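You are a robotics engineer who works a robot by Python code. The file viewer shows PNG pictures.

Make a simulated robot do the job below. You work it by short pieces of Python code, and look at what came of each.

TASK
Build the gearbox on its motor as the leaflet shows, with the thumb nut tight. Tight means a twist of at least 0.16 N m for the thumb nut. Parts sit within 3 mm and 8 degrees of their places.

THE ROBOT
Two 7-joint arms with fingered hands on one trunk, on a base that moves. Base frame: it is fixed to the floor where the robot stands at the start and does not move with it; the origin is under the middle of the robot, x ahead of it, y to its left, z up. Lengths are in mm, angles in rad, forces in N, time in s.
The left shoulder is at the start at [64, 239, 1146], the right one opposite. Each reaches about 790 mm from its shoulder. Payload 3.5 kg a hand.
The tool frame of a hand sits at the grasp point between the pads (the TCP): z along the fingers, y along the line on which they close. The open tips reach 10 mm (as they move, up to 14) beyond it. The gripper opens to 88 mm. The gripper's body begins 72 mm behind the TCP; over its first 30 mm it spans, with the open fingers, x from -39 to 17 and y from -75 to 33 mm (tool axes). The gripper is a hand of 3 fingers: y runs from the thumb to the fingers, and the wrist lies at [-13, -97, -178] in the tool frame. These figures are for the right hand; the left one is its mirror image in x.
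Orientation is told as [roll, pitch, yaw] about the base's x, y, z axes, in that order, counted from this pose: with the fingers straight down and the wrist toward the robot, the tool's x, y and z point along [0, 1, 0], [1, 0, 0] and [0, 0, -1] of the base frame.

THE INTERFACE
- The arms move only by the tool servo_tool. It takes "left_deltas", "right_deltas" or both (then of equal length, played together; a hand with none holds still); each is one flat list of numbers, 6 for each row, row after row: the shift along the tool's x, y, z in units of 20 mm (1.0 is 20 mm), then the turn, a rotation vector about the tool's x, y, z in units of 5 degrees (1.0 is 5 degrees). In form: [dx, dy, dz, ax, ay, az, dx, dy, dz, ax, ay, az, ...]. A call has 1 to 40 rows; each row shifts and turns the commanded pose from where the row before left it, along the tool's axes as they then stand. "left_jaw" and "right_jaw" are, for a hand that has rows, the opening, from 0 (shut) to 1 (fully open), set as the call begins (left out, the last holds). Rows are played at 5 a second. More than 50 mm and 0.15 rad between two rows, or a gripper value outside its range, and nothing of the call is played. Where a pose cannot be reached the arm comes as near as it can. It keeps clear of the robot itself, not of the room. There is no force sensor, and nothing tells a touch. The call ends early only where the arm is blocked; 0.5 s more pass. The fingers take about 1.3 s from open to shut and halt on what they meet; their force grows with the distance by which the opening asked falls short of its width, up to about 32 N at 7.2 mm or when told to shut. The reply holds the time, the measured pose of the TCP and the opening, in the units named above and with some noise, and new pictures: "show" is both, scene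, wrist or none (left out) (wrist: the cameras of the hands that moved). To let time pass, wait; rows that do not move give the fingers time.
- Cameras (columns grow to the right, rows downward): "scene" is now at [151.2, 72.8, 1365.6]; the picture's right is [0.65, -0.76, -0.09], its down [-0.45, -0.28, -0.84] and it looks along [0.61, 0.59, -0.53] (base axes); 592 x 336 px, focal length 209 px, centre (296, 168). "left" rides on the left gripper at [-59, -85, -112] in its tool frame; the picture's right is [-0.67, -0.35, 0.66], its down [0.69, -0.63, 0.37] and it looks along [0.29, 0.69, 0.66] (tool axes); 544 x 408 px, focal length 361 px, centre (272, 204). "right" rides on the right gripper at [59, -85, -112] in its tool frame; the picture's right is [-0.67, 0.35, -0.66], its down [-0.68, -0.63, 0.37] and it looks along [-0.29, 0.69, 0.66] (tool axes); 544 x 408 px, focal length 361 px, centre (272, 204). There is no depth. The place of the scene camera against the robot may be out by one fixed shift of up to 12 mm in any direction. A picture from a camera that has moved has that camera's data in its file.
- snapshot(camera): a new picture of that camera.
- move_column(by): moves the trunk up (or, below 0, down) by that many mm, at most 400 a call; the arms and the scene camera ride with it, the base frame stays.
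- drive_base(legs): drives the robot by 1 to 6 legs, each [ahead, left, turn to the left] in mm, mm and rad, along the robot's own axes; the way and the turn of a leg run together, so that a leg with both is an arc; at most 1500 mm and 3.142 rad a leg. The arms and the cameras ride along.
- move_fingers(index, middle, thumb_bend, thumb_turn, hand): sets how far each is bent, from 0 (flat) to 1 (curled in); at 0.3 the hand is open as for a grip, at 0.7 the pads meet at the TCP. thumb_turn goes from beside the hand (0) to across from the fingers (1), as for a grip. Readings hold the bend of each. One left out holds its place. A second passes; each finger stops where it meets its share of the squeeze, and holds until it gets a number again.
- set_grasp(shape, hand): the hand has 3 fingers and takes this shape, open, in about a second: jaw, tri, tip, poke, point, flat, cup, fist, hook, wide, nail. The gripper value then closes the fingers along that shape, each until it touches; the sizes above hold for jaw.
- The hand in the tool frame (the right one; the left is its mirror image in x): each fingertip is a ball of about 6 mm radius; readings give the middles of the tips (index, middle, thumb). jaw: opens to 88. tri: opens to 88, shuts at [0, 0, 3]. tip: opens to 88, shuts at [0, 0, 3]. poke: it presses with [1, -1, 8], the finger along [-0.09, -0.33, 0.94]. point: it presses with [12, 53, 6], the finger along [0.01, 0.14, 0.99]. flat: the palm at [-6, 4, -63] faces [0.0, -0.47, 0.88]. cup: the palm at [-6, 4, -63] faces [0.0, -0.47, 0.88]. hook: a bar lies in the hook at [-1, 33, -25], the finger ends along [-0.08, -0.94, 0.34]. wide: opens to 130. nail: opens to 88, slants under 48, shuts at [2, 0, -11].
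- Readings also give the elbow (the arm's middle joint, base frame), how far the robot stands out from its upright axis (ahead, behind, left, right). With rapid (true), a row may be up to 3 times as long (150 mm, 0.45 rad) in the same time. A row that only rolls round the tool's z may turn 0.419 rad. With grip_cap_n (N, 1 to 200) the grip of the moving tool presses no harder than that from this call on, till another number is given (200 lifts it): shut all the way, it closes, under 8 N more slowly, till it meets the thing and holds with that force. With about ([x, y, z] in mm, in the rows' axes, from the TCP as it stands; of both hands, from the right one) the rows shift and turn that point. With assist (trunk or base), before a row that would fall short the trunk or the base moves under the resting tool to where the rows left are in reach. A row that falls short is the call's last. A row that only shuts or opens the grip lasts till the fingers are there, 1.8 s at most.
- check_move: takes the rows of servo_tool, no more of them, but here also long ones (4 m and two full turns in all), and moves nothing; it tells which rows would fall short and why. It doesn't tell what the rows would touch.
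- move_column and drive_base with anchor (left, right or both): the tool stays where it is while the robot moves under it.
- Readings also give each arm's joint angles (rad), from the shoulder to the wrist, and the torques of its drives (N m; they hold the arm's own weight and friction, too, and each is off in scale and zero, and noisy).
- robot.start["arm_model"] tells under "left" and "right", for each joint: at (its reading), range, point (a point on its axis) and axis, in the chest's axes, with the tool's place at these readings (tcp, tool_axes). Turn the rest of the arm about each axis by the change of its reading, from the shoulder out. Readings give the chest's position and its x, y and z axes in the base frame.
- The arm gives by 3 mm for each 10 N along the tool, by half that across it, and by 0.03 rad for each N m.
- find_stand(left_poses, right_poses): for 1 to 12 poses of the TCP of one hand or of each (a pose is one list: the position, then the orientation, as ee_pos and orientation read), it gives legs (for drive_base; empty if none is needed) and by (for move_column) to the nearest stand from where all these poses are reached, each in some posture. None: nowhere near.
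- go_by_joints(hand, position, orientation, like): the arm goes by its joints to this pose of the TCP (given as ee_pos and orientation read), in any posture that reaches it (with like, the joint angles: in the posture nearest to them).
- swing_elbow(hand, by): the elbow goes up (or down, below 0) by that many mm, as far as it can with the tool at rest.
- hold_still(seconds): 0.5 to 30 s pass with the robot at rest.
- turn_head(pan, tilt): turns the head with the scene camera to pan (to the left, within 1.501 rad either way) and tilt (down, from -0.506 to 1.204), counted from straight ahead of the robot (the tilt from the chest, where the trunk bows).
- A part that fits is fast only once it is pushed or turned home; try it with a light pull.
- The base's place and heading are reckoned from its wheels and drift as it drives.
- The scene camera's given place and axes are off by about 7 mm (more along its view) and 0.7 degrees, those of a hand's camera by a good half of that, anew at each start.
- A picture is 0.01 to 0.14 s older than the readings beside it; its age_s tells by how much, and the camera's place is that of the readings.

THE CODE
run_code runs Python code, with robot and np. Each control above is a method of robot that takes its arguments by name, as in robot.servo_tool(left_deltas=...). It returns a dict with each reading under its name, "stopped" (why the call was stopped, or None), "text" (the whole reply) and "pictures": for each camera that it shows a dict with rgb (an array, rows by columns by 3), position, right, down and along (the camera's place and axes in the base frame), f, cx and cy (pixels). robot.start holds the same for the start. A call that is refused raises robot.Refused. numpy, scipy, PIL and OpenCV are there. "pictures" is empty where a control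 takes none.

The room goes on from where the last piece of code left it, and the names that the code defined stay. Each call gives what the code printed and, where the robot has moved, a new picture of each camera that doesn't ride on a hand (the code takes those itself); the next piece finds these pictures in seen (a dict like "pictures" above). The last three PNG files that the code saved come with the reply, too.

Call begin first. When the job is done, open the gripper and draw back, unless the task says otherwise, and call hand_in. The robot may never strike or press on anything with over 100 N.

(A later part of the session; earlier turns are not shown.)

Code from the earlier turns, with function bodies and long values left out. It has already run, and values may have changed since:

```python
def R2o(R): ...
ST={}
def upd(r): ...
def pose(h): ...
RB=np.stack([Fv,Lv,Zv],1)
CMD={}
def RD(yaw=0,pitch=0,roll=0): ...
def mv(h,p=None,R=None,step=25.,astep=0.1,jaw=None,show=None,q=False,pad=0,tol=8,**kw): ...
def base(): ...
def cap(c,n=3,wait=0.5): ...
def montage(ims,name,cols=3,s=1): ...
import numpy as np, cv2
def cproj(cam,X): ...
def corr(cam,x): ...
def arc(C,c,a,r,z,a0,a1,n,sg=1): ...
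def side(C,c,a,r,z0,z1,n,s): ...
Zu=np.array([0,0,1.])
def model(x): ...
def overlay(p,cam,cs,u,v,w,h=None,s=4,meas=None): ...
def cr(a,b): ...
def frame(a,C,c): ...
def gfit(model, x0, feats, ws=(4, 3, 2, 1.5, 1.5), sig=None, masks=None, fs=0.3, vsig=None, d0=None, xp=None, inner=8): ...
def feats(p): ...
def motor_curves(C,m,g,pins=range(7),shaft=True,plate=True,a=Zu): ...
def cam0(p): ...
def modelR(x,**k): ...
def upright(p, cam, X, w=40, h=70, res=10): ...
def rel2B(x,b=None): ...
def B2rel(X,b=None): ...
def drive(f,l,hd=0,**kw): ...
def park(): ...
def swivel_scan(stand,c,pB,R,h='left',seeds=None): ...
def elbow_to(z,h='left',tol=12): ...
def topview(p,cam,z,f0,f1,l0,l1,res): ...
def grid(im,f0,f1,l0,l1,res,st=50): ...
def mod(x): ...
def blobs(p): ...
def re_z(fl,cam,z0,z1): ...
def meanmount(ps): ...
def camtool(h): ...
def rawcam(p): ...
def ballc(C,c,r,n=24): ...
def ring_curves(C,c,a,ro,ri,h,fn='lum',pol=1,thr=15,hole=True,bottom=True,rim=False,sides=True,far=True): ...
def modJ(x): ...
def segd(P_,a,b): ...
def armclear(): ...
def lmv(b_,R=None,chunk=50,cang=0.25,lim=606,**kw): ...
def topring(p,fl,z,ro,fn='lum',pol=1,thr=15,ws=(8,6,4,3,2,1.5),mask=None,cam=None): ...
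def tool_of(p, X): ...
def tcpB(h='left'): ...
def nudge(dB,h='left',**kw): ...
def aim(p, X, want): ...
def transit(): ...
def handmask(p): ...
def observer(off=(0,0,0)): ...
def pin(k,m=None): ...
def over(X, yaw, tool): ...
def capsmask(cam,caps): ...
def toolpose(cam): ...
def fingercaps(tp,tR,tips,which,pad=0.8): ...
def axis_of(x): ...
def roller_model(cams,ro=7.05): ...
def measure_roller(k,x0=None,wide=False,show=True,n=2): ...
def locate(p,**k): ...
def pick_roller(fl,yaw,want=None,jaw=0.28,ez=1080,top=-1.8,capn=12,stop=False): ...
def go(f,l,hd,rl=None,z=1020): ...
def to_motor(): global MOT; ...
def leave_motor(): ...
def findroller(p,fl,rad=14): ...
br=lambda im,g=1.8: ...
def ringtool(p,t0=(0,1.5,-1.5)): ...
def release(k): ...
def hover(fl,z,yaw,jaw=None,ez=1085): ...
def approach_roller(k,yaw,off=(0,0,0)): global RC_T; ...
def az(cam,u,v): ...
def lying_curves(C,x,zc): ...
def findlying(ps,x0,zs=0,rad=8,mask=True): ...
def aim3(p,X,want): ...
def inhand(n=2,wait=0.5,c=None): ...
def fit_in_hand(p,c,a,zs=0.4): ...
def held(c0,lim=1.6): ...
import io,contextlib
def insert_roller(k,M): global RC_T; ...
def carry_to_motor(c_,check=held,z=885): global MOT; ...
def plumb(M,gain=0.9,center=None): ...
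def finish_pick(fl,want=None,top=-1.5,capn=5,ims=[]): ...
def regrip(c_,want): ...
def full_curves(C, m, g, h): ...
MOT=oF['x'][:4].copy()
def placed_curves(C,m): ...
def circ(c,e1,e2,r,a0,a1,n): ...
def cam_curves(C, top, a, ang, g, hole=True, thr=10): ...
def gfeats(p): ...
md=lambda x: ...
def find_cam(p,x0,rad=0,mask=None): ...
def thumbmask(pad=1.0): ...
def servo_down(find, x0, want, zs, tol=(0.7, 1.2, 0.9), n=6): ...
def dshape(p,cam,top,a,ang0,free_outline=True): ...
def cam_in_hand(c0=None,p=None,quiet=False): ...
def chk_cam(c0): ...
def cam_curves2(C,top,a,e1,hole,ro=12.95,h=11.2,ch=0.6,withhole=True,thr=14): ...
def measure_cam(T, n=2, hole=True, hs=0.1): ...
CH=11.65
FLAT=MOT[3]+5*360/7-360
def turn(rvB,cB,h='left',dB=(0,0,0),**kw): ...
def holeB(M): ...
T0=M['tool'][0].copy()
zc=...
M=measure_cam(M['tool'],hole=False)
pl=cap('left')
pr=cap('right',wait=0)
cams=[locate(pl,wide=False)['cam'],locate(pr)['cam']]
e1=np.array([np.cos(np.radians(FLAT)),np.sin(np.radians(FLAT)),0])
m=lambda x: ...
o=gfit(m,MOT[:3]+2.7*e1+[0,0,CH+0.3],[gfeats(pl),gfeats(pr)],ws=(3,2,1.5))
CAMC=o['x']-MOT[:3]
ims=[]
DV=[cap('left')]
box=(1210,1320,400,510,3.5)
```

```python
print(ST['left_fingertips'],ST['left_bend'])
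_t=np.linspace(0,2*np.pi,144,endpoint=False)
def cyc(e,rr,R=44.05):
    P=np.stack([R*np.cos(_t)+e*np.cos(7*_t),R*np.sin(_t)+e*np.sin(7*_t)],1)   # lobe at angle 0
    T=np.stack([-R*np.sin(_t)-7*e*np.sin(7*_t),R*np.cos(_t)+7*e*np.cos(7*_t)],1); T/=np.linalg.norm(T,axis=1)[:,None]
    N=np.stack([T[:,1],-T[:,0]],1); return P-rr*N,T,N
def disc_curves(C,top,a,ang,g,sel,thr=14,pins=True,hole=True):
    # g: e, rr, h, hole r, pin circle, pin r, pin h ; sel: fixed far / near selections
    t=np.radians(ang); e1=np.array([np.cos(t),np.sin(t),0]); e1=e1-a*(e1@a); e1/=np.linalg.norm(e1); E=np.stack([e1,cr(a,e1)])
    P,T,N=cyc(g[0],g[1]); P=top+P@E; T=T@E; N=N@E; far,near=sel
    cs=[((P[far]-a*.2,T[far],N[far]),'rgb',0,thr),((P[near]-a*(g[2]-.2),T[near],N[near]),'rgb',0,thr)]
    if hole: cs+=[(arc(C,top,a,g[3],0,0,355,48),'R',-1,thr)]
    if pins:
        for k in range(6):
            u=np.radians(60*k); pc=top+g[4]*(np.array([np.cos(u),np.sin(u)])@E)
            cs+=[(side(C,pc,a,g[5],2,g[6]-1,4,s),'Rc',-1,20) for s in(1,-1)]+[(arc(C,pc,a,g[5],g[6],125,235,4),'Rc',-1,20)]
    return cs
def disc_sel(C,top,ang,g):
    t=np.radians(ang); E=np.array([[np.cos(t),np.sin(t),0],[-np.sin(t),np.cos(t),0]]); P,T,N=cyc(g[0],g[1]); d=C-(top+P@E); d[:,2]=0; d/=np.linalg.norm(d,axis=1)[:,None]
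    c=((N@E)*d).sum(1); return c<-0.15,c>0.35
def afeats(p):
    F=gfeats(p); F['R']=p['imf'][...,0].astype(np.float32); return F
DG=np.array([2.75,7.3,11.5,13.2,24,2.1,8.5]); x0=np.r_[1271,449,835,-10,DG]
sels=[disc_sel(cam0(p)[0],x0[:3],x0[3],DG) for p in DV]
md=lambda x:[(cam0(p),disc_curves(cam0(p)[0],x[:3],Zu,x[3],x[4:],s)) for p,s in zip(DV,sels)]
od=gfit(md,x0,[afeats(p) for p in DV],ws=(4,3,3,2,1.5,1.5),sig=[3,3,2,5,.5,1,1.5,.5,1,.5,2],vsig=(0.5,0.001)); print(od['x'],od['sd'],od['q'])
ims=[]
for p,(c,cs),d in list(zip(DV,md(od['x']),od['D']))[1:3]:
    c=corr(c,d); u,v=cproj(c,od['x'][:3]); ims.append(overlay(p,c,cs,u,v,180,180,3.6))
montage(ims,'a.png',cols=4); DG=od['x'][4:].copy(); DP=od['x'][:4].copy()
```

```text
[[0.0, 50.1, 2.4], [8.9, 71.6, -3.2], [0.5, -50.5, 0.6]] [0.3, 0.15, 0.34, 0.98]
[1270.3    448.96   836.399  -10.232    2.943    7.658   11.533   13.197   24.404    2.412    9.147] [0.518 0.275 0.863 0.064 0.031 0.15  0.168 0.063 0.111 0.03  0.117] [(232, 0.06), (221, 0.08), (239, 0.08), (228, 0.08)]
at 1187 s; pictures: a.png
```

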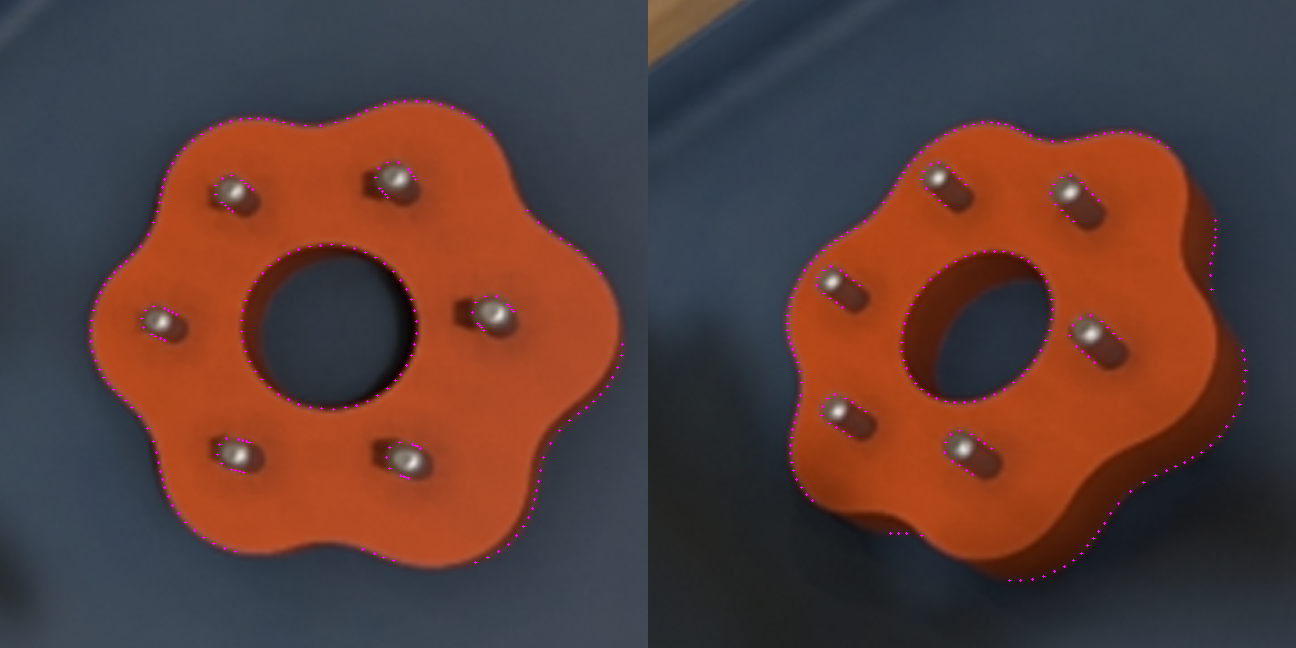

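```python
ZD=835.8
def handmask_left(pad=1.5,which=(0,1,2)):
    ct=camtool('left'); caps=[]
    T=[np.array(t,float) for t in ST['left_fingertips']]
    if 2 in which:
        t=T[2]; b=np.array([0,-22,-80.]); k1=t+(b-t)*0.18+[0,-3,0]; k2=t+(b-t)*0.5+[0,-5,0]
        caps+=[(t,k1,6.6+pad),(k1,k2,8.5+pad),(k2,b,13+pad)]
    if 0 in which:
        t=T[0]; b=np.array([-5,27,-66.]); k1=t+(b-t)*0.45+[0,3,0]; caps+=[(t,k1,7+pad),(k1,b,8+pad)]
    return capsmask(ct,caps)
def find_disc(p,x0):
    cam=cam0(p); s=disc_sel(cam[0],np.r_[x0[:2],ZD],x0[2],DG)
    m=lambda x:[(cam,disc_curves(cam[0],np.r_[x[:2],ZD],Zu,x[2],DG,s))]; mk=handmask_left(which=(2,))
    o=gfit(m,x0,[afeats(p)],ws=(4,3,2,1.5,1.5),sig=[4,4,3],masks=[mk]); o['X']=np.r_[o['x'][:2],ZD]
    u,v=cproj(cam,o['X']); X=np.vstack([c[0][0] for c in m(o['x'])[0][1]])[o['meas'][0][2]]; o['im']=br(overlay(p,cam,[(X,)],u,v+10,300,300,2.4),1.2); return o
lmv((DP[0],DP[1],900),RD(DP[3]),q=True); lmv((DP[0],DP[1],865),step=10); elbow_to(1085); print(armclear())
o,p=servo_down(find_disc,DP[[0,1,3]],np.array([1.0,0.0]),(13,-1.6)); montage([o['im']],'a.png'); print(armclear(),ST['left_fingertips'],np.degrees(R2o(RB.T@pose('left')[1])))
```

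```text
left B [1270.   448.5  867. ] err [-0.3 -0.5  2. ] rot [-0.3 -0.1 -0.1] w 85.4 elb [ 895.  543. 1058.]
elbow [ 895.  539. 1084.] q [1.702, 1.407, -1.503, 1.276, 1.939, -0.901, 0.414]
127.92415272013965
 pre [1270.5  448.9  -10.1] [(166, 0.24)] [ 1.7  0.1 12.3]
 down [1270.5  448.9  -10.2] [(147, 0.36)] [ 0.4  0.  -0.8]
108.35234429963513 [[0.0, 50.1, 2.4], [8.9, 71.6, -3.2], [0.5, -50.5, 0.6]] [ -0.229  -0.172 -10.371]
at 1195 s; pictures: scene, a.png
```

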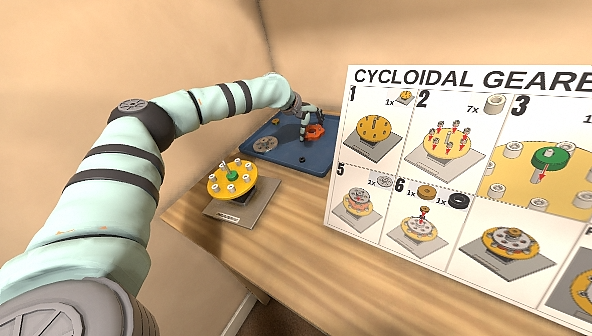

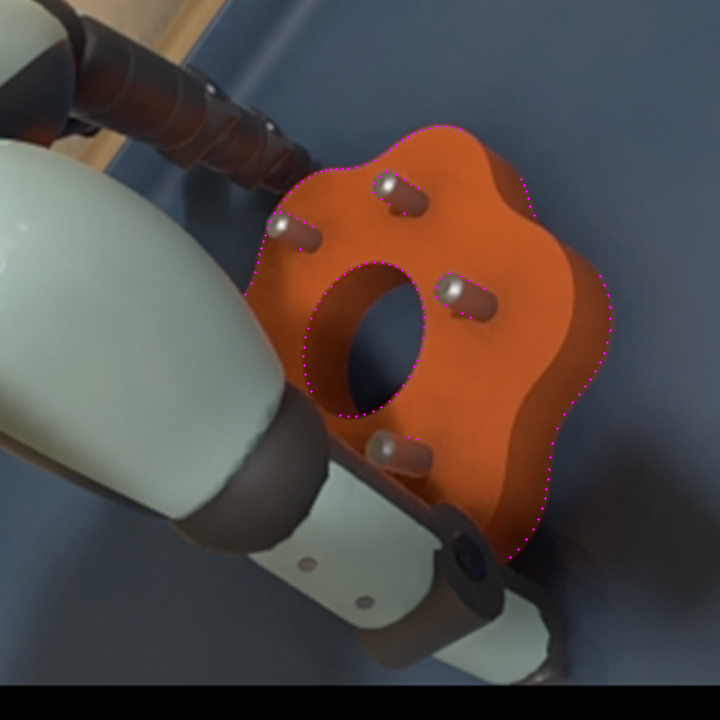

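```python
def disc_in_hand(x0=None,p=None):
    p=p or cap('left',2); ct=camtool('left')
    # work in a z-up copy of the tool frame (f=y_tool, l=x_tool, z=-z_tool)
    Q=np.array([[0,1,0],[1,0,0],[0,0,-1.]]); cam=(Q@ct[0],Q@ct[1],ct[2]); x0=np.array([0,0.6,1,0,0,0.]) if x0 is None else x0
    s=disc_sel(cam[0],x0[:3],x0[3],DG); m=lambda x:[(cam,disc_curves(cam[0],x[:3],axis_of(x[4:6]),x[3],DG,s))]
    o=gfit(m,x0,[afeats(p)],ws=(5,4,3,2,1.5,1.5),sig=[4,4,4,5,8,8],masks=[handmask_left(which=(2,))]); print('disc in hand (y,x,-z,ang,tilt)',o['x'].round(2),o['q'],ST['left_gripper_width'])
    X=np.vstack([c[0][0] for c in m(o['x'])[0][1]])[o['meas'][0][2]]; o['im']=br(overlay(p,cam,[(X,)],280,260,300,300,2),1.2); return o
o0=disc_in_hand(p=p)
mv('left',grip_cap_n=10,q=True)
r=upd(robot.move_fingers(hand='left',index=0.46,thumb_bend=0.46)); upd(robot.hold_still(seconds=1.5)); print(ST['left_fingertips'],ST['left_bend'])
o1=disc_in_hand(o0['x']); nudge([0,0,15],step=4); upd(robot.hold_still(seconds=1.5)); o2=disc_in_hand(o1['x']); print(ST['left_fingertips'],ST['left_bend'])
montage([o1['im'],o2['im']],'a.png')
```

```text
disc in hand (y,x,-z,ang,tilt) [-0.8   0.11  1.85  0.29  0.18 -0.35] [(145, 0.1)] 85.4
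[[-4.8, 38.9, 4.2], [8.9, 71.6, -3.2], [-0.7, -47.9, 1.3]] [0.39, 0.15, 0.38, 0.97]
disc in hand (y,x,-z,ang,tilt) [-3.99  0.44  1.82 -0.13  0.24 -0.38] [(133, 0.12)] 72.9
left B [1270.6  448.5  850.1] err [0.2 0.6 0.1] rot [0. 0. 0.] w 72.9 elb [ 896.  537. 1077.]
disc in hand (y,x,-z,ang,tilt) [-4.41  0.64  1.78  0.12  0.95  8.87] [(128, 0.13)] 72.9
[[-4.8, 38.9, 4.2], [8.9, 71.6, -3.2], [-0.7, -47.9, 1.3]] [0.39, 0.15, 0.38, 0.97]
at 1201 s; pictures: scene, a.png
```

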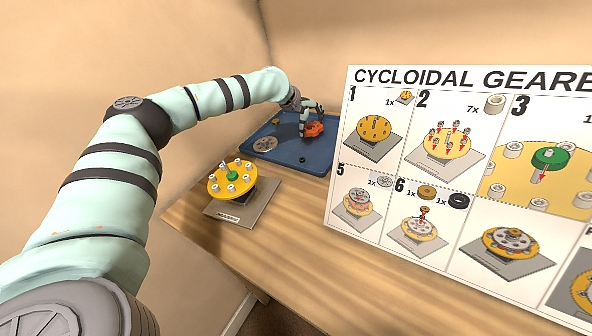

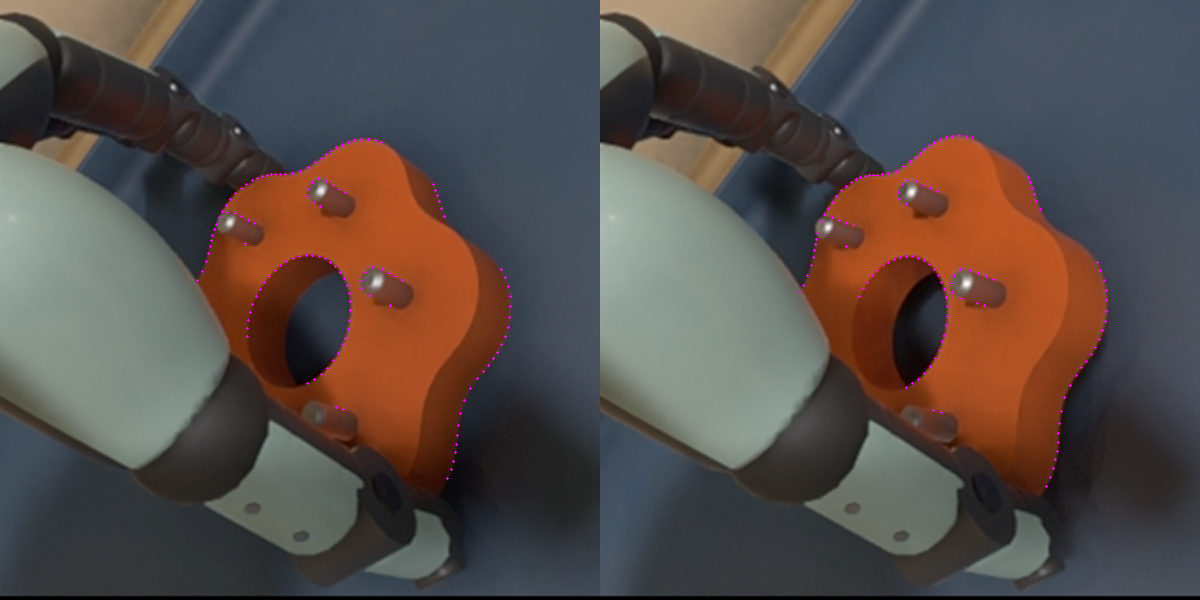

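```python
o3=disc_in_hand(o2['x'],cap('left',2,wait=2))
nudge([0,0,-14.5],step=3,q=True)
upd(robot.move_fingers(hand='left',index=0.31,thumb_bend=0.31)); upd(robot.hold_still(seconds=1)); print(ST['left_fingertips'])
o4=disc_in_hand(o1['x']); x=o4['x']
# want: centre at tool y=-0.5, x=-2.0; lobe axis at -3 deg in the tool
R1=RB.T@CMD['left'][1]; cB=tcpB()+R1@np.array([x[1],x[0],0])
turn(Zu*np.radians(x[3]+3),cB,dB=R1@np.array([x[1]+2.0,x[0]+0.5,0]),step=2)
o5=disc_in_hand(np.r_[-0.5,-2,1.8,-3,0,0])
```

```text
disc in hand (y,x,-z,ang,tilt) [-4.42  0.64  1.79  0.12  0.96  8.93] [(129, 0.13)] 72.9
[[-4.6, 45.4, 3.3], [8.9, 71.6, -3.2], [1.3, -48.1, 1.2]]
disc in hand (y,x,-z,ang,tilt) [-1.74  1.78  1.16 -1.5   0.25 -0.29] [(137, 0.1)] 82.1
disc in hand (y,x,-z,ang,tilt) [-0.58 -2.11  1.66 -3.33  0.7   0.05] [(155, 0.09)] 82.1
at 1209 s; pictures: scene
```

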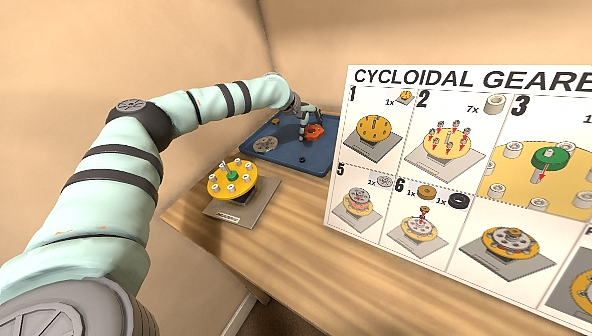

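```python
mv('left',grip_cap_n=12,q=True)
upd(robot.move_fingers(hand='left',index=0.46,thumb_bend=0.46)); upd(robot.hold_still(seconds=1.5)); print(ST['left_fingertips'],ST['left_bend'])
o1=disc_in_hand(o5['x']); nudge([0,0,15],step=3); upd(robot.hold_still(seconds=1.5)); o2=disc_in_hand(o1['x'])
nudge([-15,10,5],step=8,q=True); nudge([15,-10,0],step=8,q=True); o3=disc_in_hand(o2['x']); print(ST['left_fingertips'])
montage([o3['im']],'a.png')
```

```text
[[-4.6, 42.1, 2.1], [8.9, 71.6, -3.2], [-0.5, -46.3, 1.1]] [0.37, 0.15, 0.36, 0.97]
disc in hand (y,x,-z,ang,tilt) [-1.8  -1.78  1.89 -2.18 -0.37  0.23] [(142, 0.1)] 73.3
left B [1270.6  451.1  848.4] err [ 0.7 -0.7 -2. ] rot [ 0.2 -0.2  0.4] w 73.2 elb [ 893.  537. 1075.]
disc in hand (y,x,-z,ang,tilt) [-1.92 -1.69  1.7  -2.34 -1.03  1.22] [(138, 0.11)] 73.2
disc in hand (y,x,-z,ang,tilt) [-1.92 -1.55  1.58 -2.45 -1.13  1.73] [(135, 0.12)] 73.2
[[-4.6, 42.1, 2.1], [8.9, 71.6, -3.2], [-0.5, -46.3, 1.1]]
at 1218 s; pictures: scene, a.png
```

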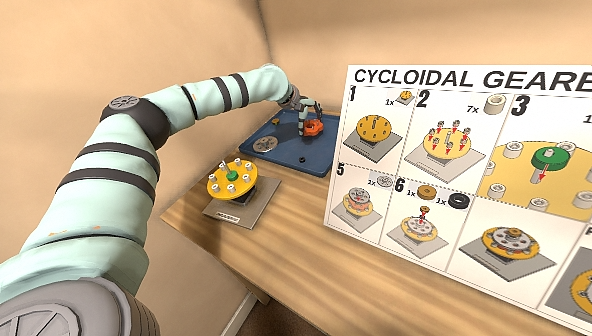

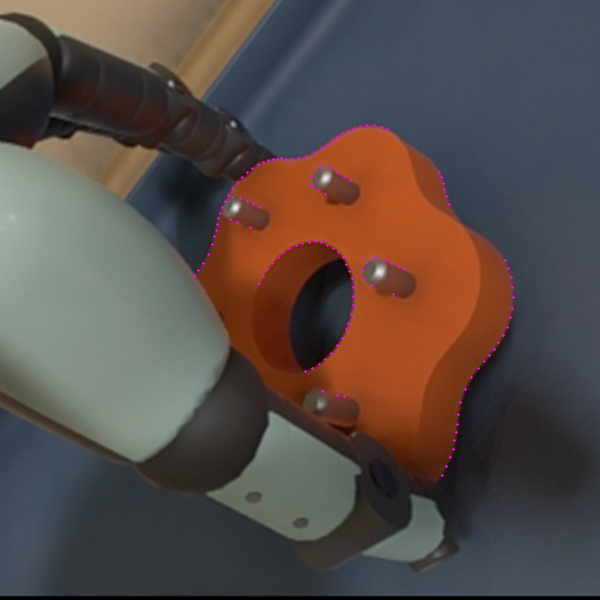

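```python
def carry2(c_,check,z=885,view=(-70,65,105),yaw=0):
    b=tcpB(); lmv(np.r_[b[:2],max(b[2],z-10)],step=10,q=True)
    if base()[0]>515:
        lmv((1220,440,z),RD(0),step=12,astep=0.06,q=True); elbow_to(1105,tol=20); c_=check(c_)
        drive(505,60,0,anchor='left'); c_=check(c_)
    lmv((1145,470,z+15),RD(0),step=12,astep=0.06,q=True); lmv((1135,475,z+60),step=12,q=True); lmv((1110,480,max(z+95,985)),step=12,q=True)
    drive(458,38,15,anchor='left'); c_=check(c_)
    lmv(MOT[:3]+view,RD(yaw),step=12,astep=0.06,q=True); elbow_to(1065,tol=25)
    return check(c_)
def chk_disc(x0):
    o=disc_in_hand(x0)
    if np.abs(o['x'][:3]-x0[:3]).max()>2 or o['q'][0][0]<80 or abs(o['x'][5])>15: montage([o['im']],'a.png'); raise RuntimeError('grip changed')
    return o['x']
xd=carry2(o3['x'],chk_disc)
def redmask(p,d=2):
    I=p['imf']; m=((I[...,0]>1.75*I[...,1])&(I[...,0]>40)).astype(np.uint8); m=cv2.morphologyEx(m,cv2.MORPH_CLOSE,np.ones((9,9),np.uint8))
    return cv2.dilate(m,np.ones((2*d+1,2*d+1),np.uint8))>0
p=cap('left',2); o=locate(p,mask=redmask(p)|handmask_left()); print(o['mot'],o['q'])
montage([overlay(p,o['cam'],o['cs'],272,204,544,408,2)],'a.png')
```

```text
disc in hand (y,x,-z,ang,tilt) [-1.9  -1.38  1.42 -2.54 -0.78  3.31] [(137, 0.15)] 73.0
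base [507.561  60.157  -0.01 ] []
disc in hand (y,x,-z,ang,tilt) [-1.86 -1.2   1.24 -2.6  -0.69  4.49] [(132, 0.15)] 73.0
base [456.963  40.516   0.273] []
disc in hand (y,x,-z,ang,tilt) [-1.82 -0.21  0.58 -2.3   0.16 15.8 ] [(128, 0.16)] 72.7
Traceback (most recent call last):
  File "code133", line 15, in <module>
    xd=carry2(o3['x'],chk_disc)
  File "code133", line 8, in carry2
    drive(458,38,15,anchor='left'); c_=check(c_)
                                       ~~~~~^^^^
  File "code133", line 13, in chk_disc
    if np.abs(o['x'][:3]-x0[:3]).max()>2 or o['q'][0][0]<80 or abs(o['x'][5])>15: montage([o['im']],'a.png'); raise RuntimeError('grip changed')
                                                                                                              ^^^^^^^^^^^^^^^^^^^^^^^^^^^^^^^^^^
RuntimeError: grip changed
at 1232 s; pictures: scene, a.png
```

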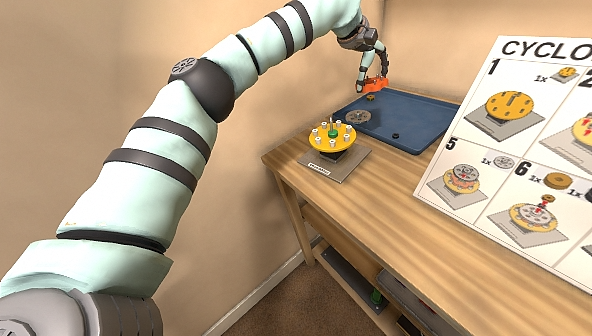

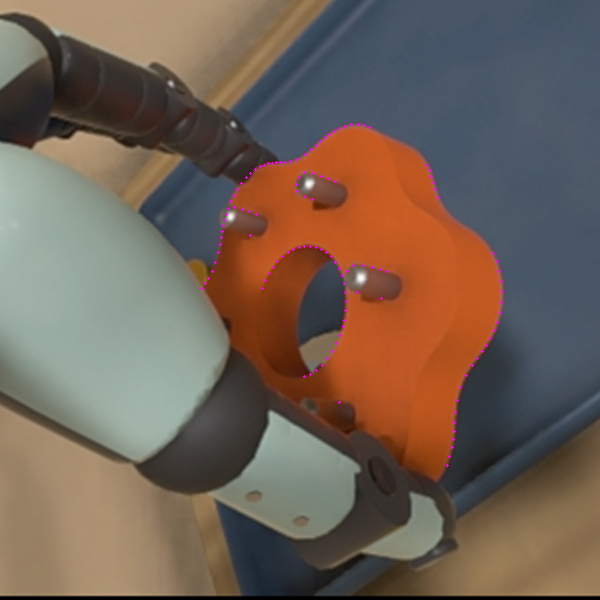

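```python
xd=np.array([-1.82,-0.21,0.58,-2.3,0.16,15.8]); ECC=2.9*e1
Rd=RD(FLAT+90+2.3,0,9); Rb=RB.T@Rd; ct_=np.array([xd[1],xd[0],-xd[2]])
lmv(MOT[:3]+ECC+[0,0,82]-Rb@ct_,Rd,step=10,astep=0.04,q=True,chunk=200)
o=disc_in_hand(xd); xd=o['x']
p=cap('left',2,wait=0); 
def redmask(p,d=2):
    I=p['imf']; m=((I[...,0]>1.75*I[...,1])&(I[...,0]>40)).astype(np.uint8); m=cv2.morphologyEx(m,cv2.MORPH_CLOSE,np.ones((9,9),np.uint8))
    return cv2.dilate(m,np.ones((2*d+1,2*d+1),np.uint8))>0
ol=locate(p,mask=redmask(p)|handmask_left()); print(ol['mot'],ol['q'],MOT)
montage([overlay(p,ol['cam'],ol['cs'],272,204,544,408,2)],'a.png')
```

```text
disc in hand (y,x,-z,ang,tilt) [-1.68  0.3  -0.12 -2.07  0.96 25.28] [(105, 0.14)] 72.6
[972.14  494.947 896.12   20.923] [(121, 0.25)] [972.462 493.951 895.026  20.943]
at 1236 s; pictures: scene, a.png
```

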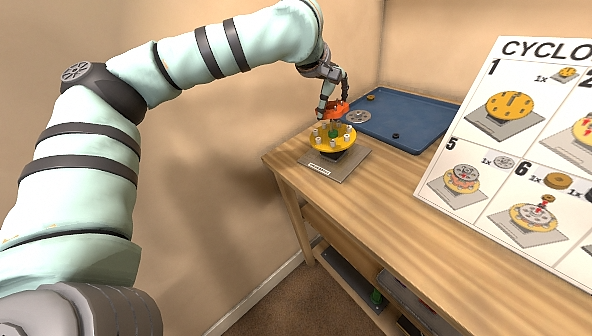

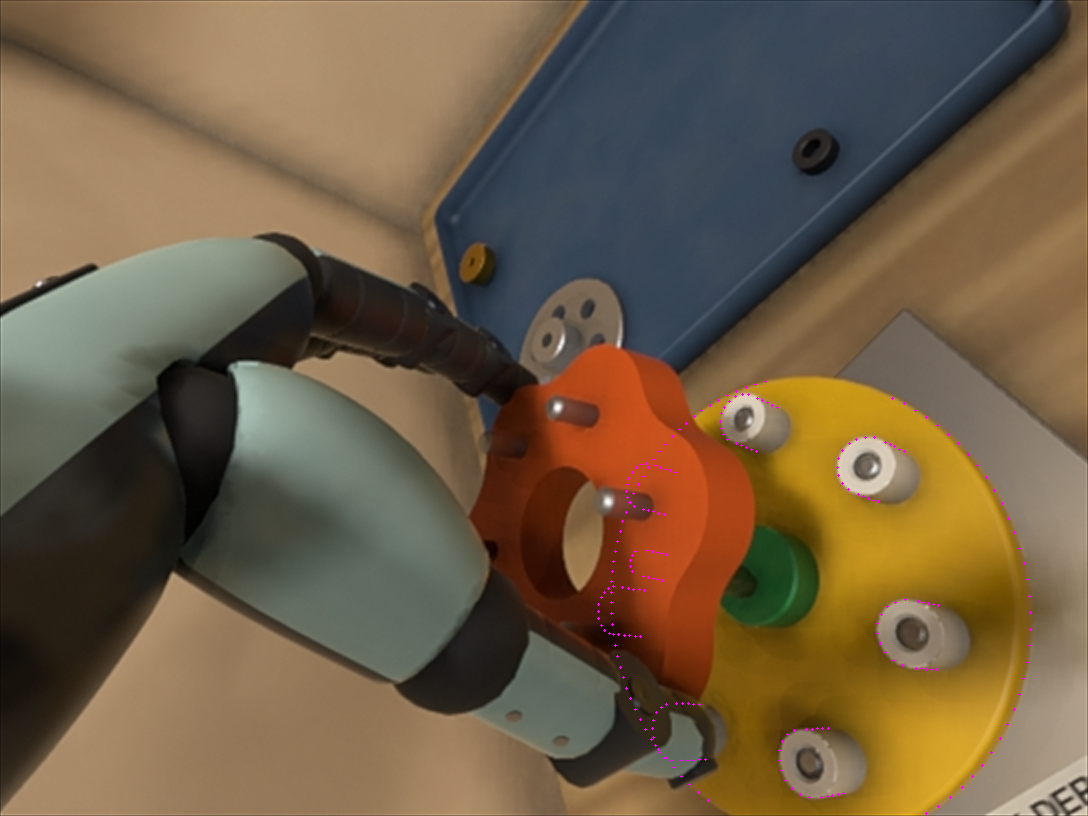

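```python
MOT[:2]=ol['mot'][:2]; ol=locate(p,mask=redmask(p)|handmask_left())
def disc_world(xd,cam):
    tp,tR=toolpose(cam); Q=np.array([[0,1,0],[1,0,0],[0,0,-1.]]); a=tR@Q.T@axis_of(xd[4:6]); top=tp+tR@Q.T@xd[:3]
    t=np.radians(xd[3]); aa=axis_of(xd[4:6]); e=np.array([np.cos(t),np.sin(t),0]); e-=aa*(e@aa); e=tR@Q.T@e
    bot=top-a*DG[2]; return bot,a,np.degrees(np.arctan2(e[1],e[0])),(bot-tp)@tR
def report_disc(xd,cam):
    bot,a,ang,bt=disc_world(xd,cam); e=bot-MOT[:3]-ECC; da=(ang-(FLAT+90)+30)%60-30
    print('disc bottom err',e.round(2),'tilt',np.degrees(a[:2]).round(1),'dang',round(da,2)); return e,a,da,bt
e,a,da,bt=report_disc(xd,ol['cam'])
cB=tcpB()+RB.T@CMD['left'][1]@bt
turn(np.cross(a,Zu)*0.7-Zu*np.radians(da),cB,dB=[-e[0],-e[1],19-e[2]],step=7)
p=cap('left',2); o=disc_in_hand(xd,p); xd=o['x']; ol=locate(p,wide=False,mask=redmask(p)|handmask_left()); print(ol['q']); e,a,da,bt=report_disc(xd,ol['cam'])
montage([overlay(p,ol['cam'],ol['cs'],300,260,320,300,2.5)],'a.png')
```

```text
disc bottom err [ 0.04 -2.31 69.6 ] tilt [-0.4  5.4] dang 0.13
disc in hand (y,x,-z,ang,tilt) [-1.54  0.34 -0.4  -1.99  0.81 28.24] [(93, 0.16)] 72.6
[(99, 0.21)]
disc bottom err [-1.4   0.59 18.29] tilt [-0.6  2.9] dang 0.29
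at 1239 s; pictures: scene, a.png
```

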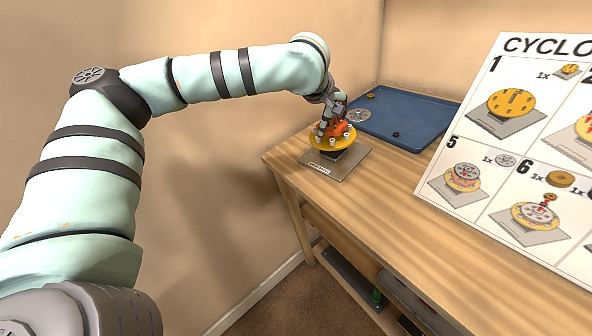

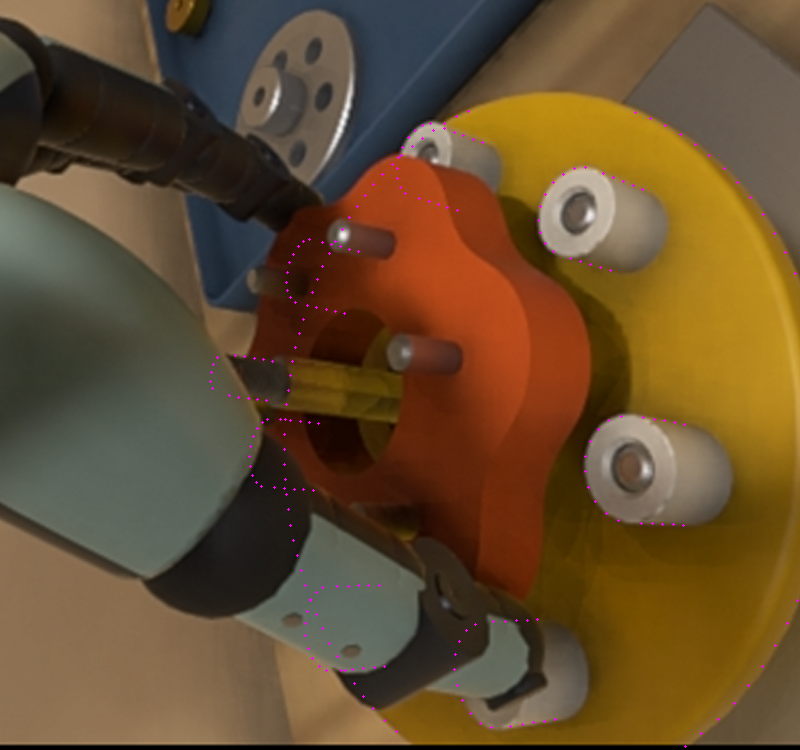

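```python
observer((10,-32,0))
def darkmask(p,d=2):
    I=p['imf']; m=(((I.max(2)-I.min(2))<0.33*I.max(2))&(I.max(2)<95))|((I[...,1]>I[...,0])&(I[...,1]<1.5*I[...,2]))
    m=cv2.morphologyEx(m.astype(np.uint8),cv2.MORPH_OPEN,np.ones((3,3),np.uint8)); return cv2.dilate(m,np.ones((2*d+1,2*d+1),np.uint8))>0
def measure_disc(X0=None,held_=True,n=2):
    global xd
    pl=cap('left',n); pr=cap('right',n,wait=0); hm=handmask_left()
    ol=locate(pl,wide=False,shaft=False,mask=redmask(pl)|hm); orr=locate(pr,wide=True,shaft=False,mask=redmask(pr)); cams=[ol['cam'],orr['cam']]
    if held_:
        with contextlib.redirect_stdout(io.StringIO()): xd=disc_in_hand(xd,pl)['x']
        bot,a,ang,bt=disc_world(xd,cams[0]); X0=np.r_[bot+a*DG[2],ang,100*a[:2]/a[2]]
    ss=[disc_sel(c[0],X0[:3],X0[3],DG) for c in cams]
    m=lambda x:[(c,disc_curves(c[0],x[:3],axis_of(x[4:6]),x[3],DG,s)) for c,s in zip(cams,ss)]
    I=pr['imf']; white=cv2.dilate((I.min(2)>0.72*I.max(2)).astype(np.uint8),np.ones((3,3),np.uint8))>0
    o=gfit(m,X0,[afeats(pl),afeats(pr)],ws=(3,2,1.5,1.5),sig=[2,2,2,3,6,6],masks=[handmask_left(which=(2,)),None]); x=o['x']; a=axis_of(x[4:6])
    e=x[:3]-a*DG[2]-MOT[:3]-ECC; da=(x[3]-(FLAT+90)+30)%60-30
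    print('disc err',e.round(2),'tilt',np.degrees(a[:2]).round(1),'dang',round(da,2),'mono',(X0[:3]-x[:3]).round(1),o['q'],ol['q'],orr['q'],'hand',xd.round(1))
    ims=[]
    for p,cam,(_,cs),oo,me in zip((pl,pr),cams,m(x),(ol,orr),o['meas']):
        u,v=cproj(cam,x[:3]-[0,0,8]); X=np.vstack([c[0][0] for c in cs])[me[2]]; X2=np.vstack([c[0][0] for c in oo['cs']])[oo['meas'][0][2]]
        w=300 if p is pl else 200; ims.append(overlay(p,cam,[(X,),(X2,)],u,v,w,w,720/w))
    tp,tR=toolpose(cams[0])
    return dict(e=e,a=a,da=da,x=x,ims=ims,bt=(x[:3]-a*DG[2]-tp)@tR,pl=pl,pr=pr,cams=cams)
M=measure_disc(); montage(M['ims'],'a.png')
```

```text
right B [988.5 347.6 943. ] err [ 1.3 -0.3 -0. ] rot [-0.3  0.   0.2] w 0.0 elb [ 927.  -86. 1085.]
disc err [-0.3   2.08 17.29] tilt [-1.2  3.4] dang 0.17 mono [-0.7 -0.6  1. ] [(97, 0.19), (154, 0.22)] [(95, 0.17)] [(112, 0.18)] hand [-1.6  0.4 -0.4 -1.9  0.9 29.8]
at 1246 s; pictures: scene, a.png
```

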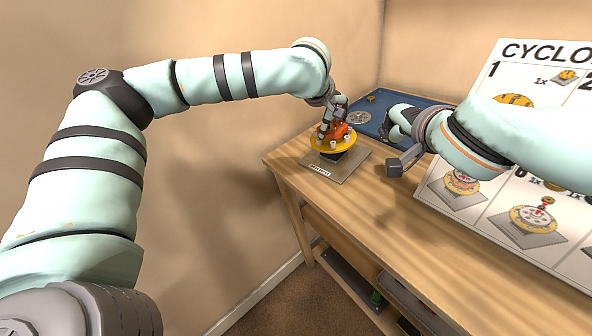

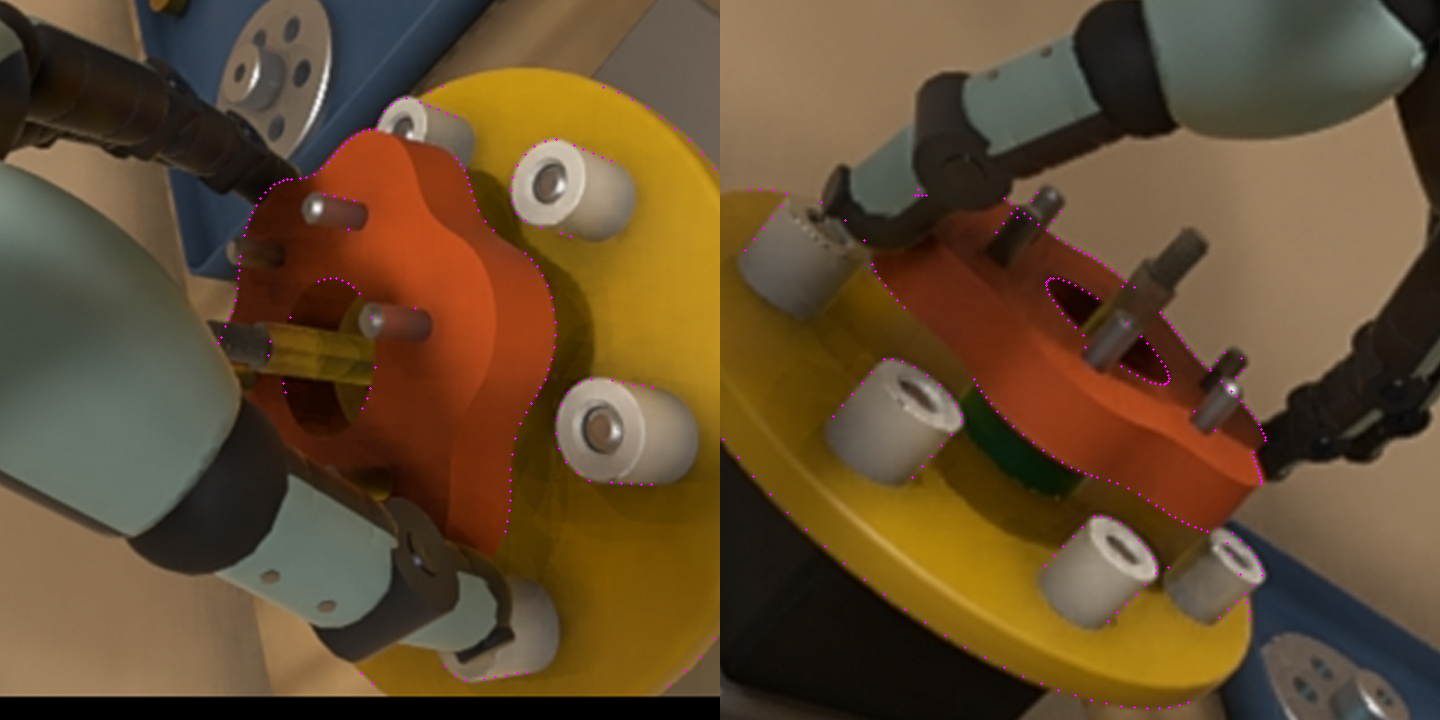

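```python
import inspect
M=measure_disc()
print({k:(np.round(v,2) if isinstance(v,(np.ndarray,float)) else type(v)) for k,v in M.items()})
```

```text
disc err [-0.27  1.99 17.31] tilt [-1.2  3.4] dang 0.19 mono [-0.7 -0.6  1. ] [(98, 0.2), (158, 0.24)] [(96, 0.19)] [(114, 0.18)] hand [-1.6  0.4 -0.4 -1.9  0.9 29.8]
{'e': array([-0.27,  1.99, 17.31]), 'a': array([-0.02,  0.06,  1.  ]), 'da': np.float64(0.19), 'x': array([972.02, 494.75, 923.85,   8.27,  -2.18,   5.88]), 'ims': <class 'list'>, 'bt': array([-2.59, -0.71, 12.55]), 'pl': <class 'dict'>, 'pr': <class 'dict'>, 'cams': <class 'list'>}
at 1246 s; pictures: scene
```

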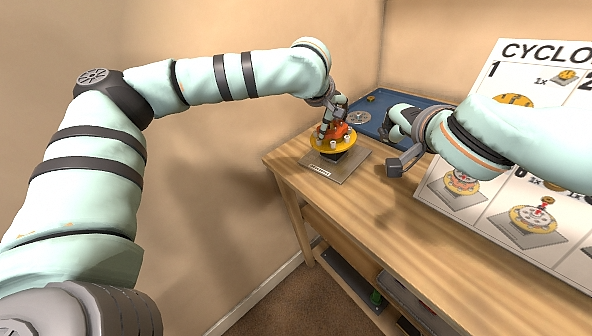

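```python
montage(M['ims'],'m.png',cols=2)
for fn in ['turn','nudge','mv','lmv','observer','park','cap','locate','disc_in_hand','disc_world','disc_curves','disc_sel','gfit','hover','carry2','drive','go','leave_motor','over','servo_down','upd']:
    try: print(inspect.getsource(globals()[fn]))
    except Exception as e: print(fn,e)
```

```text
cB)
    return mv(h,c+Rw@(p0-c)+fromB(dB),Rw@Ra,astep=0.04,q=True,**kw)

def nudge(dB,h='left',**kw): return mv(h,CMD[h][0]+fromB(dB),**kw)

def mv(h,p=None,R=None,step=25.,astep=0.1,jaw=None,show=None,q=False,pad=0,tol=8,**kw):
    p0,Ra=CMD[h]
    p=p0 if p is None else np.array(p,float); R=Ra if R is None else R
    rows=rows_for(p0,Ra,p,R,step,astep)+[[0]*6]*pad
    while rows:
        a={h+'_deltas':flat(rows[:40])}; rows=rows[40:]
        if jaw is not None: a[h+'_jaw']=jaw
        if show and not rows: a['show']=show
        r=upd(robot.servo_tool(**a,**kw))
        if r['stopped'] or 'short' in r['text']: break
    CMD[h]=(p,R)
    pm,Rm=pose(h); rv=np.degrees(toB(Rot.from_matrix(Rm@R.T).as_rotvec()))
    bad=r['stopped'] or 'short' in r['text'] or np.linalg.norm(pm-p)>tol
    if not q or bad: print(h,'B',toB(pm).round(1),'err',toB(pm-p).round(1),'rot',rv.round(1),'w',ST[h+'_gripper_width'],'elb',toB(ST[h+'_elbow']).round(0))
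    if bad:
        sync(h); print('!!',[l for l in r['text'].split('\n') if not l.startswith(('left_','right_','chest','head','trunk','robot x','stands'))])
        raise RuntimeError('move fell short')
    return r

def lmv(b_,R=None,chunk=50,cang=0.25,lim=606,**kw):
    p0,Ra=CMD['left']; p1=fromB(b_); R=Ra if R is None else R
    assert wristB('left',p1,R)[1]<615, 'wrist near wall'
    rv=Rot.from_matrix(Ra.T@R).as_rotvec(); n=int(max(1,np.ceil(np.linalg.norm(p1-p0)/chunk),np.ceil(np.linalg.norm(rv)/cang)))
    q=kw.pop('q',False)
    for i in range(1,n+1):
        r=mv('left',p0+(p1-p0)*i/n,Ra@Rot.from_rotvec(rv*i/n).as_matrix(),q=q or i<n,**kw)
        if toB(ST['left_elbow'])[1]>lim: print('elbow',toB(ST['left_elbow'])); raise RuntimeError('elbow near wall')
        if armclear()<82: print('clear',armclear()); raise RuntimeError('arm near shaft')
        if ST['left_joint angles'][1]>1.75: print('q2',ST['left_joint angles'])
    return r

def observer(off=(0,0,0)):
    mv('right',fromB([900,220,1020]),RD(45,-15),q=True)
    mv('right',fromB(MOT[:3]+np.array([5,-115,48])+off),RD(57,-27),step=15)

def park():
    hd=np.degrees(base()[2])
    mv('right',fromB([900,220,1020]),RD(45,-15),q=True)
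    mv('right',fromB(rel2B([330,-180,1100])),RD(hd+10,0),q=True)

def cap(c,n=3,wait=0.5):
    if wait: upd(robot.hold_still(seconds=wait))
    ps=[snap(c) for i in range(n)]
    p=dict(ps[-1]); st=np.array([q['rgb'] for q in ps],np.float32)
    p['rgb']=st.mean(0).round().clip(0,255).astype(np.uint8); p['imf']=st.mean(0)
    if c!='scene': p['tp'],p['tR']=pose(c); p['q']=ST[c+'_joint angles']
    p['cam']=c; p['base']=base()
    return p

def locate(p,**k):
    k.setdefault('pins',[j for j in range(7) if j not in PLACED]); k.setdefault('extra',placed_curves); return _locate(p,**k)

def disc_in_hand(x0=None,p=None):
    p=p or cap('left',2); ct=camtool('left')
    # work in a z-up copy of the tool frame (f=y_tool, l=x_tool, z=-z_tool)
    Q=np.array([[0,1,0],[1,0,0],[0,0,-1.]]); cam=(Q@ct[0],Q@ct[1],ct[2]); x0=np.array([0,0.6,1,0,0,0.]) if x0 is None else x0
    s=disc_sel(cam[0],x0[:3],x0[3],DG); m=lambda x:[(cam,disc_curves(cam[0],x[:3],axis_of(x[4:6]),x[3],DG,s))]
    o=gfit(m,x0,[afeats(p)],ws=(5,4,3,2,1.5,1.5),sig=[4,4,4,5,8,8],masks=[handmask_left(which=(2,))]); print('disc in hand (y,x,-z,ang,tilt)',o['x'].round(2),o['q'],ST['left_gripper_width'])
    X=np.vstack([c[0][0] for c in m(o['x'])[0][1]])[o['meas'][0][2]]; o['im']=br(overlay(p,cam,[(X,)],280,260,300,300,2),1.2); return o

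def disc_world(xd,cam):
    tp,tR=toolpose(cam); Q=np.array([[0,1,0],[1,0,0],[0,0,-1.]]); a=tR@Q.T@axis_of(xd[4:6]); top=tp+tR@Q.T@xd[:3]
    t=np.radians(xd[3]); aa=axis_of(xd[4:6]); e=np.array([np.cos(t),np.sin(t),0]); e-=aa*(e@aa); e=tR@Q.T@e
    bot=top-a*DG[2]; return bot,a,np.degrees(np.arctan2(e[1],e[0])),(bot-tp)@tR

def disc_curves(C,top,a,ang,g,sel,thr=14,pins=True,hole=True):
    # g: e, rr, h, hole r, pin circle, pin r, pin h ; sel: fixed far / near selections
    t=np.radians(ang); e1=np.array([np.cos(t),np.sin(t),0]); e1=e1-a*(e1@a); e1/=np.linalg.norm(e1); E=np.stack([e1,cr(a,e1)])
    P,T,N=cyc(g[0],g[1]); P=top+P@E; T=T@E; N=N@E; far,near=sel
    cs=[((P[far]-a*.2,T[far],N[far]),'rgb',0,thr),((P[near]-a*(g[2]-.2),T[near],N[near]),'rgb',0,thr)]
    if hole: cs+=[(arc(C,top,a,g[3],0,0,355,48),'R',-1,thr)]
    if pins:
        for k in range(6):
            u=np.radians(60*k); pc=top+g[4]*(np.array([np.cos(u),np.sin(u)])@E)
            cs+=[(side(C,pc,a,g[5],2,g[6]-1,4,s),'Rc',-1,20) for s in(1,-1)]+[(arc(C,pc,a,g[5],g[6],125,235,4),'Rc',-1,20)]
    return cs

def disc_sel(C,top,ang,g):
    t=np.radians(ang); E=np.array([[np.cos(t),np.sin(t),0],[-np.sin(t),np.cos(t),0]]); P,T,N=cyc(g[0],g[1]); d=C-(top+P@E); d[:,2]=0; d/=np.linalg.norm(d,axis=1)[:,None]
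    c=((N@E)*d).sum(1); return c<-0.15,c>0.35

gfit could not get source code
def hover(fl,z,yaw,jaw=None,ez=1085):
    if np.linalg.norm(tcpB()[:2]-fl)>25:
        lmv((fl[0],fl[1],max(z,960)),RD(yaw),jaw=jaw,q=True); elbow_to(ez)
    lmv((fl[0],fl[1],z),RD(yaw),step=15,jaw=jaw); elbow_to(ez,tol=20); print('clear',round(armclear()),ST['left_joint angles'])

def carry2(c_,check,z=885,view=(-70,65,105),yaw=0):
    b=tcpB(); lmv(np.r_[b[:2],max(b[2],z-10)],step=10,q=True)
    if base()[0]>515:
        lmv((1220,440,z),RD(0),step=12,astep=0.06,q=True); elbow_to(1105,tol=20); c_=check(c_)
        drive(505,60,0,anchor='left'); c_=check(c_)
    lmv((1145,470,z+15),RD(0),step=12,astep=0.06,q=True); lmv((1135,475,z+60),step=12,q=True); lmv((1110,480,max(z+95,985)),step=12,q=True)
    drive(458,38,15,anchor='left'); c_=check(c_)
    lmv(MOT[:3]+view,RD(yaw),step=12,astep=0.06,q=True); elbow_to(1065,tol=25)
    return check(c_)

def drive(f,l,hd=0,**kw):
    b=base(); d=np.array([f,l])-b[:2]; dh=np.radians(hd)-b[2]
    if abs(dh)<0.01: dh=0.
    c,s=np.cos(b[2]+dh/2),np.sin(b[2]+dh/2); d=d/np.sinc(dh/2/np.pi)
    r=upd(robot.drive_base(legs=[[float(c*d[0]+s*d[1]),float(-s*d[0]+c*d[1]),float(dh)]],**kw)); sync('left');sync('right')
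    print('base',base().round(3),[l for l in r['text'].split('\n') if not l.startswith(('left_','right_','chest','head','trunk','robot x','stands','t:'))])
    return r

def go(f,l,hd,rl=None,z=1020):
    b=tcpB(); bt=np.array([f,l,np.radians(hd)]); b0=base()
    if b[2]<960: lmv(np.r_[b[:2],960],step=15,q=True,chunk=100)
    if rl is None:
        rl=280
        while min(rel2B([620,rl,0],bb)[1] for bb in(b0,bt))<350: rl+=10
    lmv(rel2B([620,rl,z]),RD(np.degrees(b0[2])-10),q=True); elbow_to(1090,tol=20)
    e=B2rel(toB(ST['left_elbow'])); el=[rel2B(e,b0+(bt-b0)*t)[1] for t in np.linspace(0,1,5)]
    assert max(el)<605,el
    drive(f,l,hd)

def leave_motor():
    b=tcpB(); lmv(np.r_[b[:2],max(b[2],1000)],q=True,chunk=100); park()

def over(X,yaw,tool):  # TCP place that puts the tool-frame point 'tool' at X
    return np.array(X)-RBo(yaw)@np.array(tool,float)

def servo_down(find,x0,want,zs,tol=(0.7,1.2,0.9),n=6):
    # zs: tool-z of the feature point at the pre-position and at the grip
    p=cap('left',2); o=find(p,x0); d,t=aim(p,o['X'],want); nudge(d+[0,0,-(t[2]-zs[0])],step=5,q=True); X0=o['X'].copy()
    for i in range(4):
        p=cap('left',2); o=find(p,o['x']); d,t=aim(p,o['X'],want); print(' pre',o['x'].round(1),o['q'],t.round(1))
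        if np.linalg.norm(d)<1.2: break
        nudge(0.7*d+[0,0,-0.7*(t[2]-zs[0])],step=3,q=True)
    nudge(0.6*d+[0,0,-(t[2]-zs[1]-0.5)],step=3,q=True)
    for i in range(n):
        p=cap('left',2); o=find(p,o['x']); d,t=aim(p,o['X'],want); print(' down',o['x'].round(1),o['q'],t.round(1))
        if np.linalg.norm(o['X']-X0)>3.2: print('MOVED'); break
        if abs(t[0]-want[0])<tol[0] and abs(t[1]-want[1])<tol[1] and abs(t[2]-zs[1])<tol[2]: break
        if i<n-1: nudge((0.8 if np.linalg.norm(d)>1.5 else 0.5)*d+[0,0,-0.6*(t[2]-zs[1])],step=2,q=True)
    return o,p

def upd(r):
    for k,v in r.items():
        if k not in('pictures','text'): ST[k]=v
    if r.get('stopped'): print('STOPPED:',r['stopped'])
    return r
at 1246 s; pictures: m.png
```

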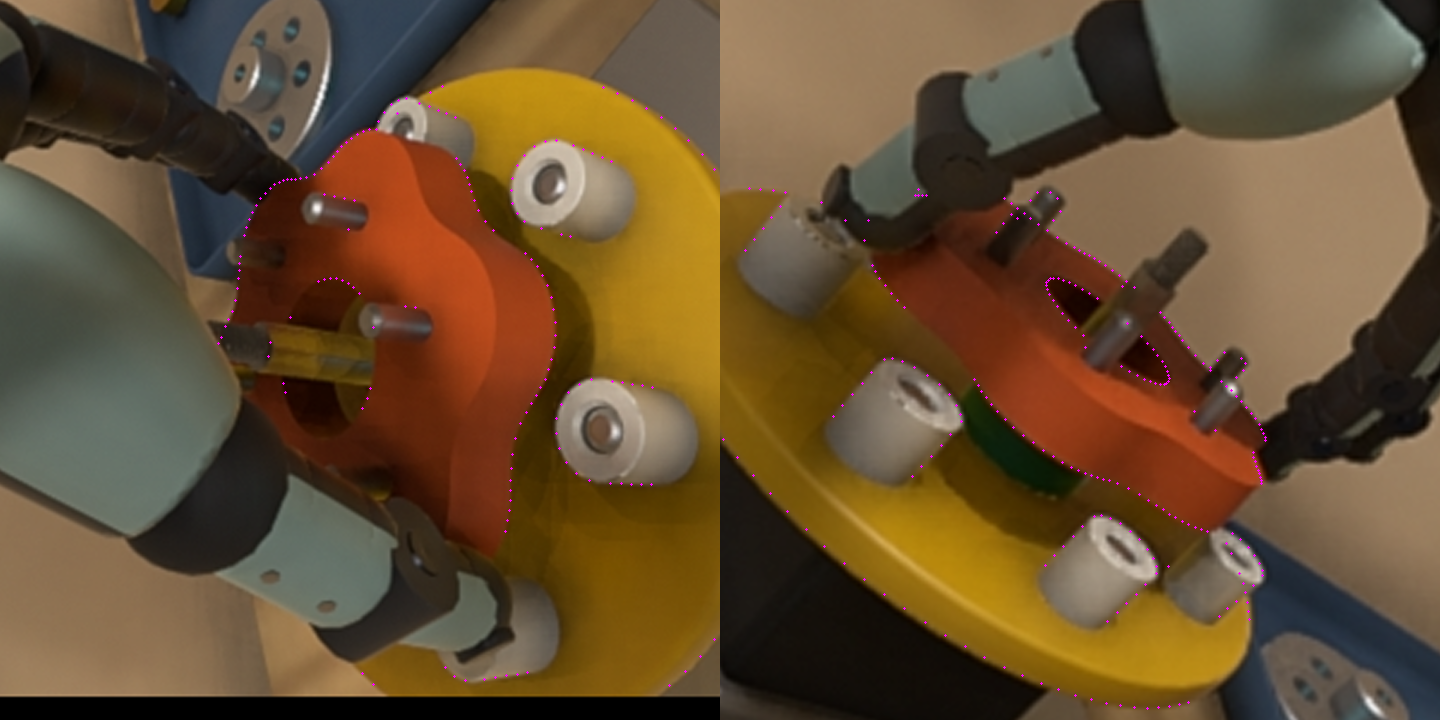

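```python
def fixdisc(M,ez,g=0.9):
    c=tcpB()+RB.T@CMD['left'][1]@M['bt']
    turn(np.cross(M['a'],Zu)*g-Zu*np.radians(M['da'])*0.7,c,dB=[-M['e'][0]*g,-M['e'][1]*g,ez-M['e'][2]])
fixdisc(M,16.0)
M=measure_disc()
montage(M['ims'],'m.png',cols=2)
def tipsrel(M):
    tp,tR=toolpose(M['cams'][0]); k=[k for k in ST if 'tip' in k and k.startswith('left')]; 
    return k,[ST[i] for i in k],tp-MOT[:3],tR.round(3)
print(tipsrel(M))
```

```text
disc err [-0.29 -0.18 15.81] tilt [0.  0.8] dang 0.16 mono [-0.7 -0.7  1. ] [(89, 0.19), (162, 0.22)] [(96, 0.16)] [(107, 0.17)] hand [-1.7  0.3 -0.3 -1.8  1.3 30.8]
(['left_fingertips'], [[[-4.6, 42.1, 2.1], [8.9, 71.6, -3.2], [-1.2, -45.6, 1.8]]], array([ 1.123, -3.727, 28.524]), array([[-0.17 ,  0.984, -0.051],
       [ 0.946,  0.177,  0.272],
       [ 0.277, -0.002, -0.961]]))
at 1247 s; pictures: scene, m.png
```

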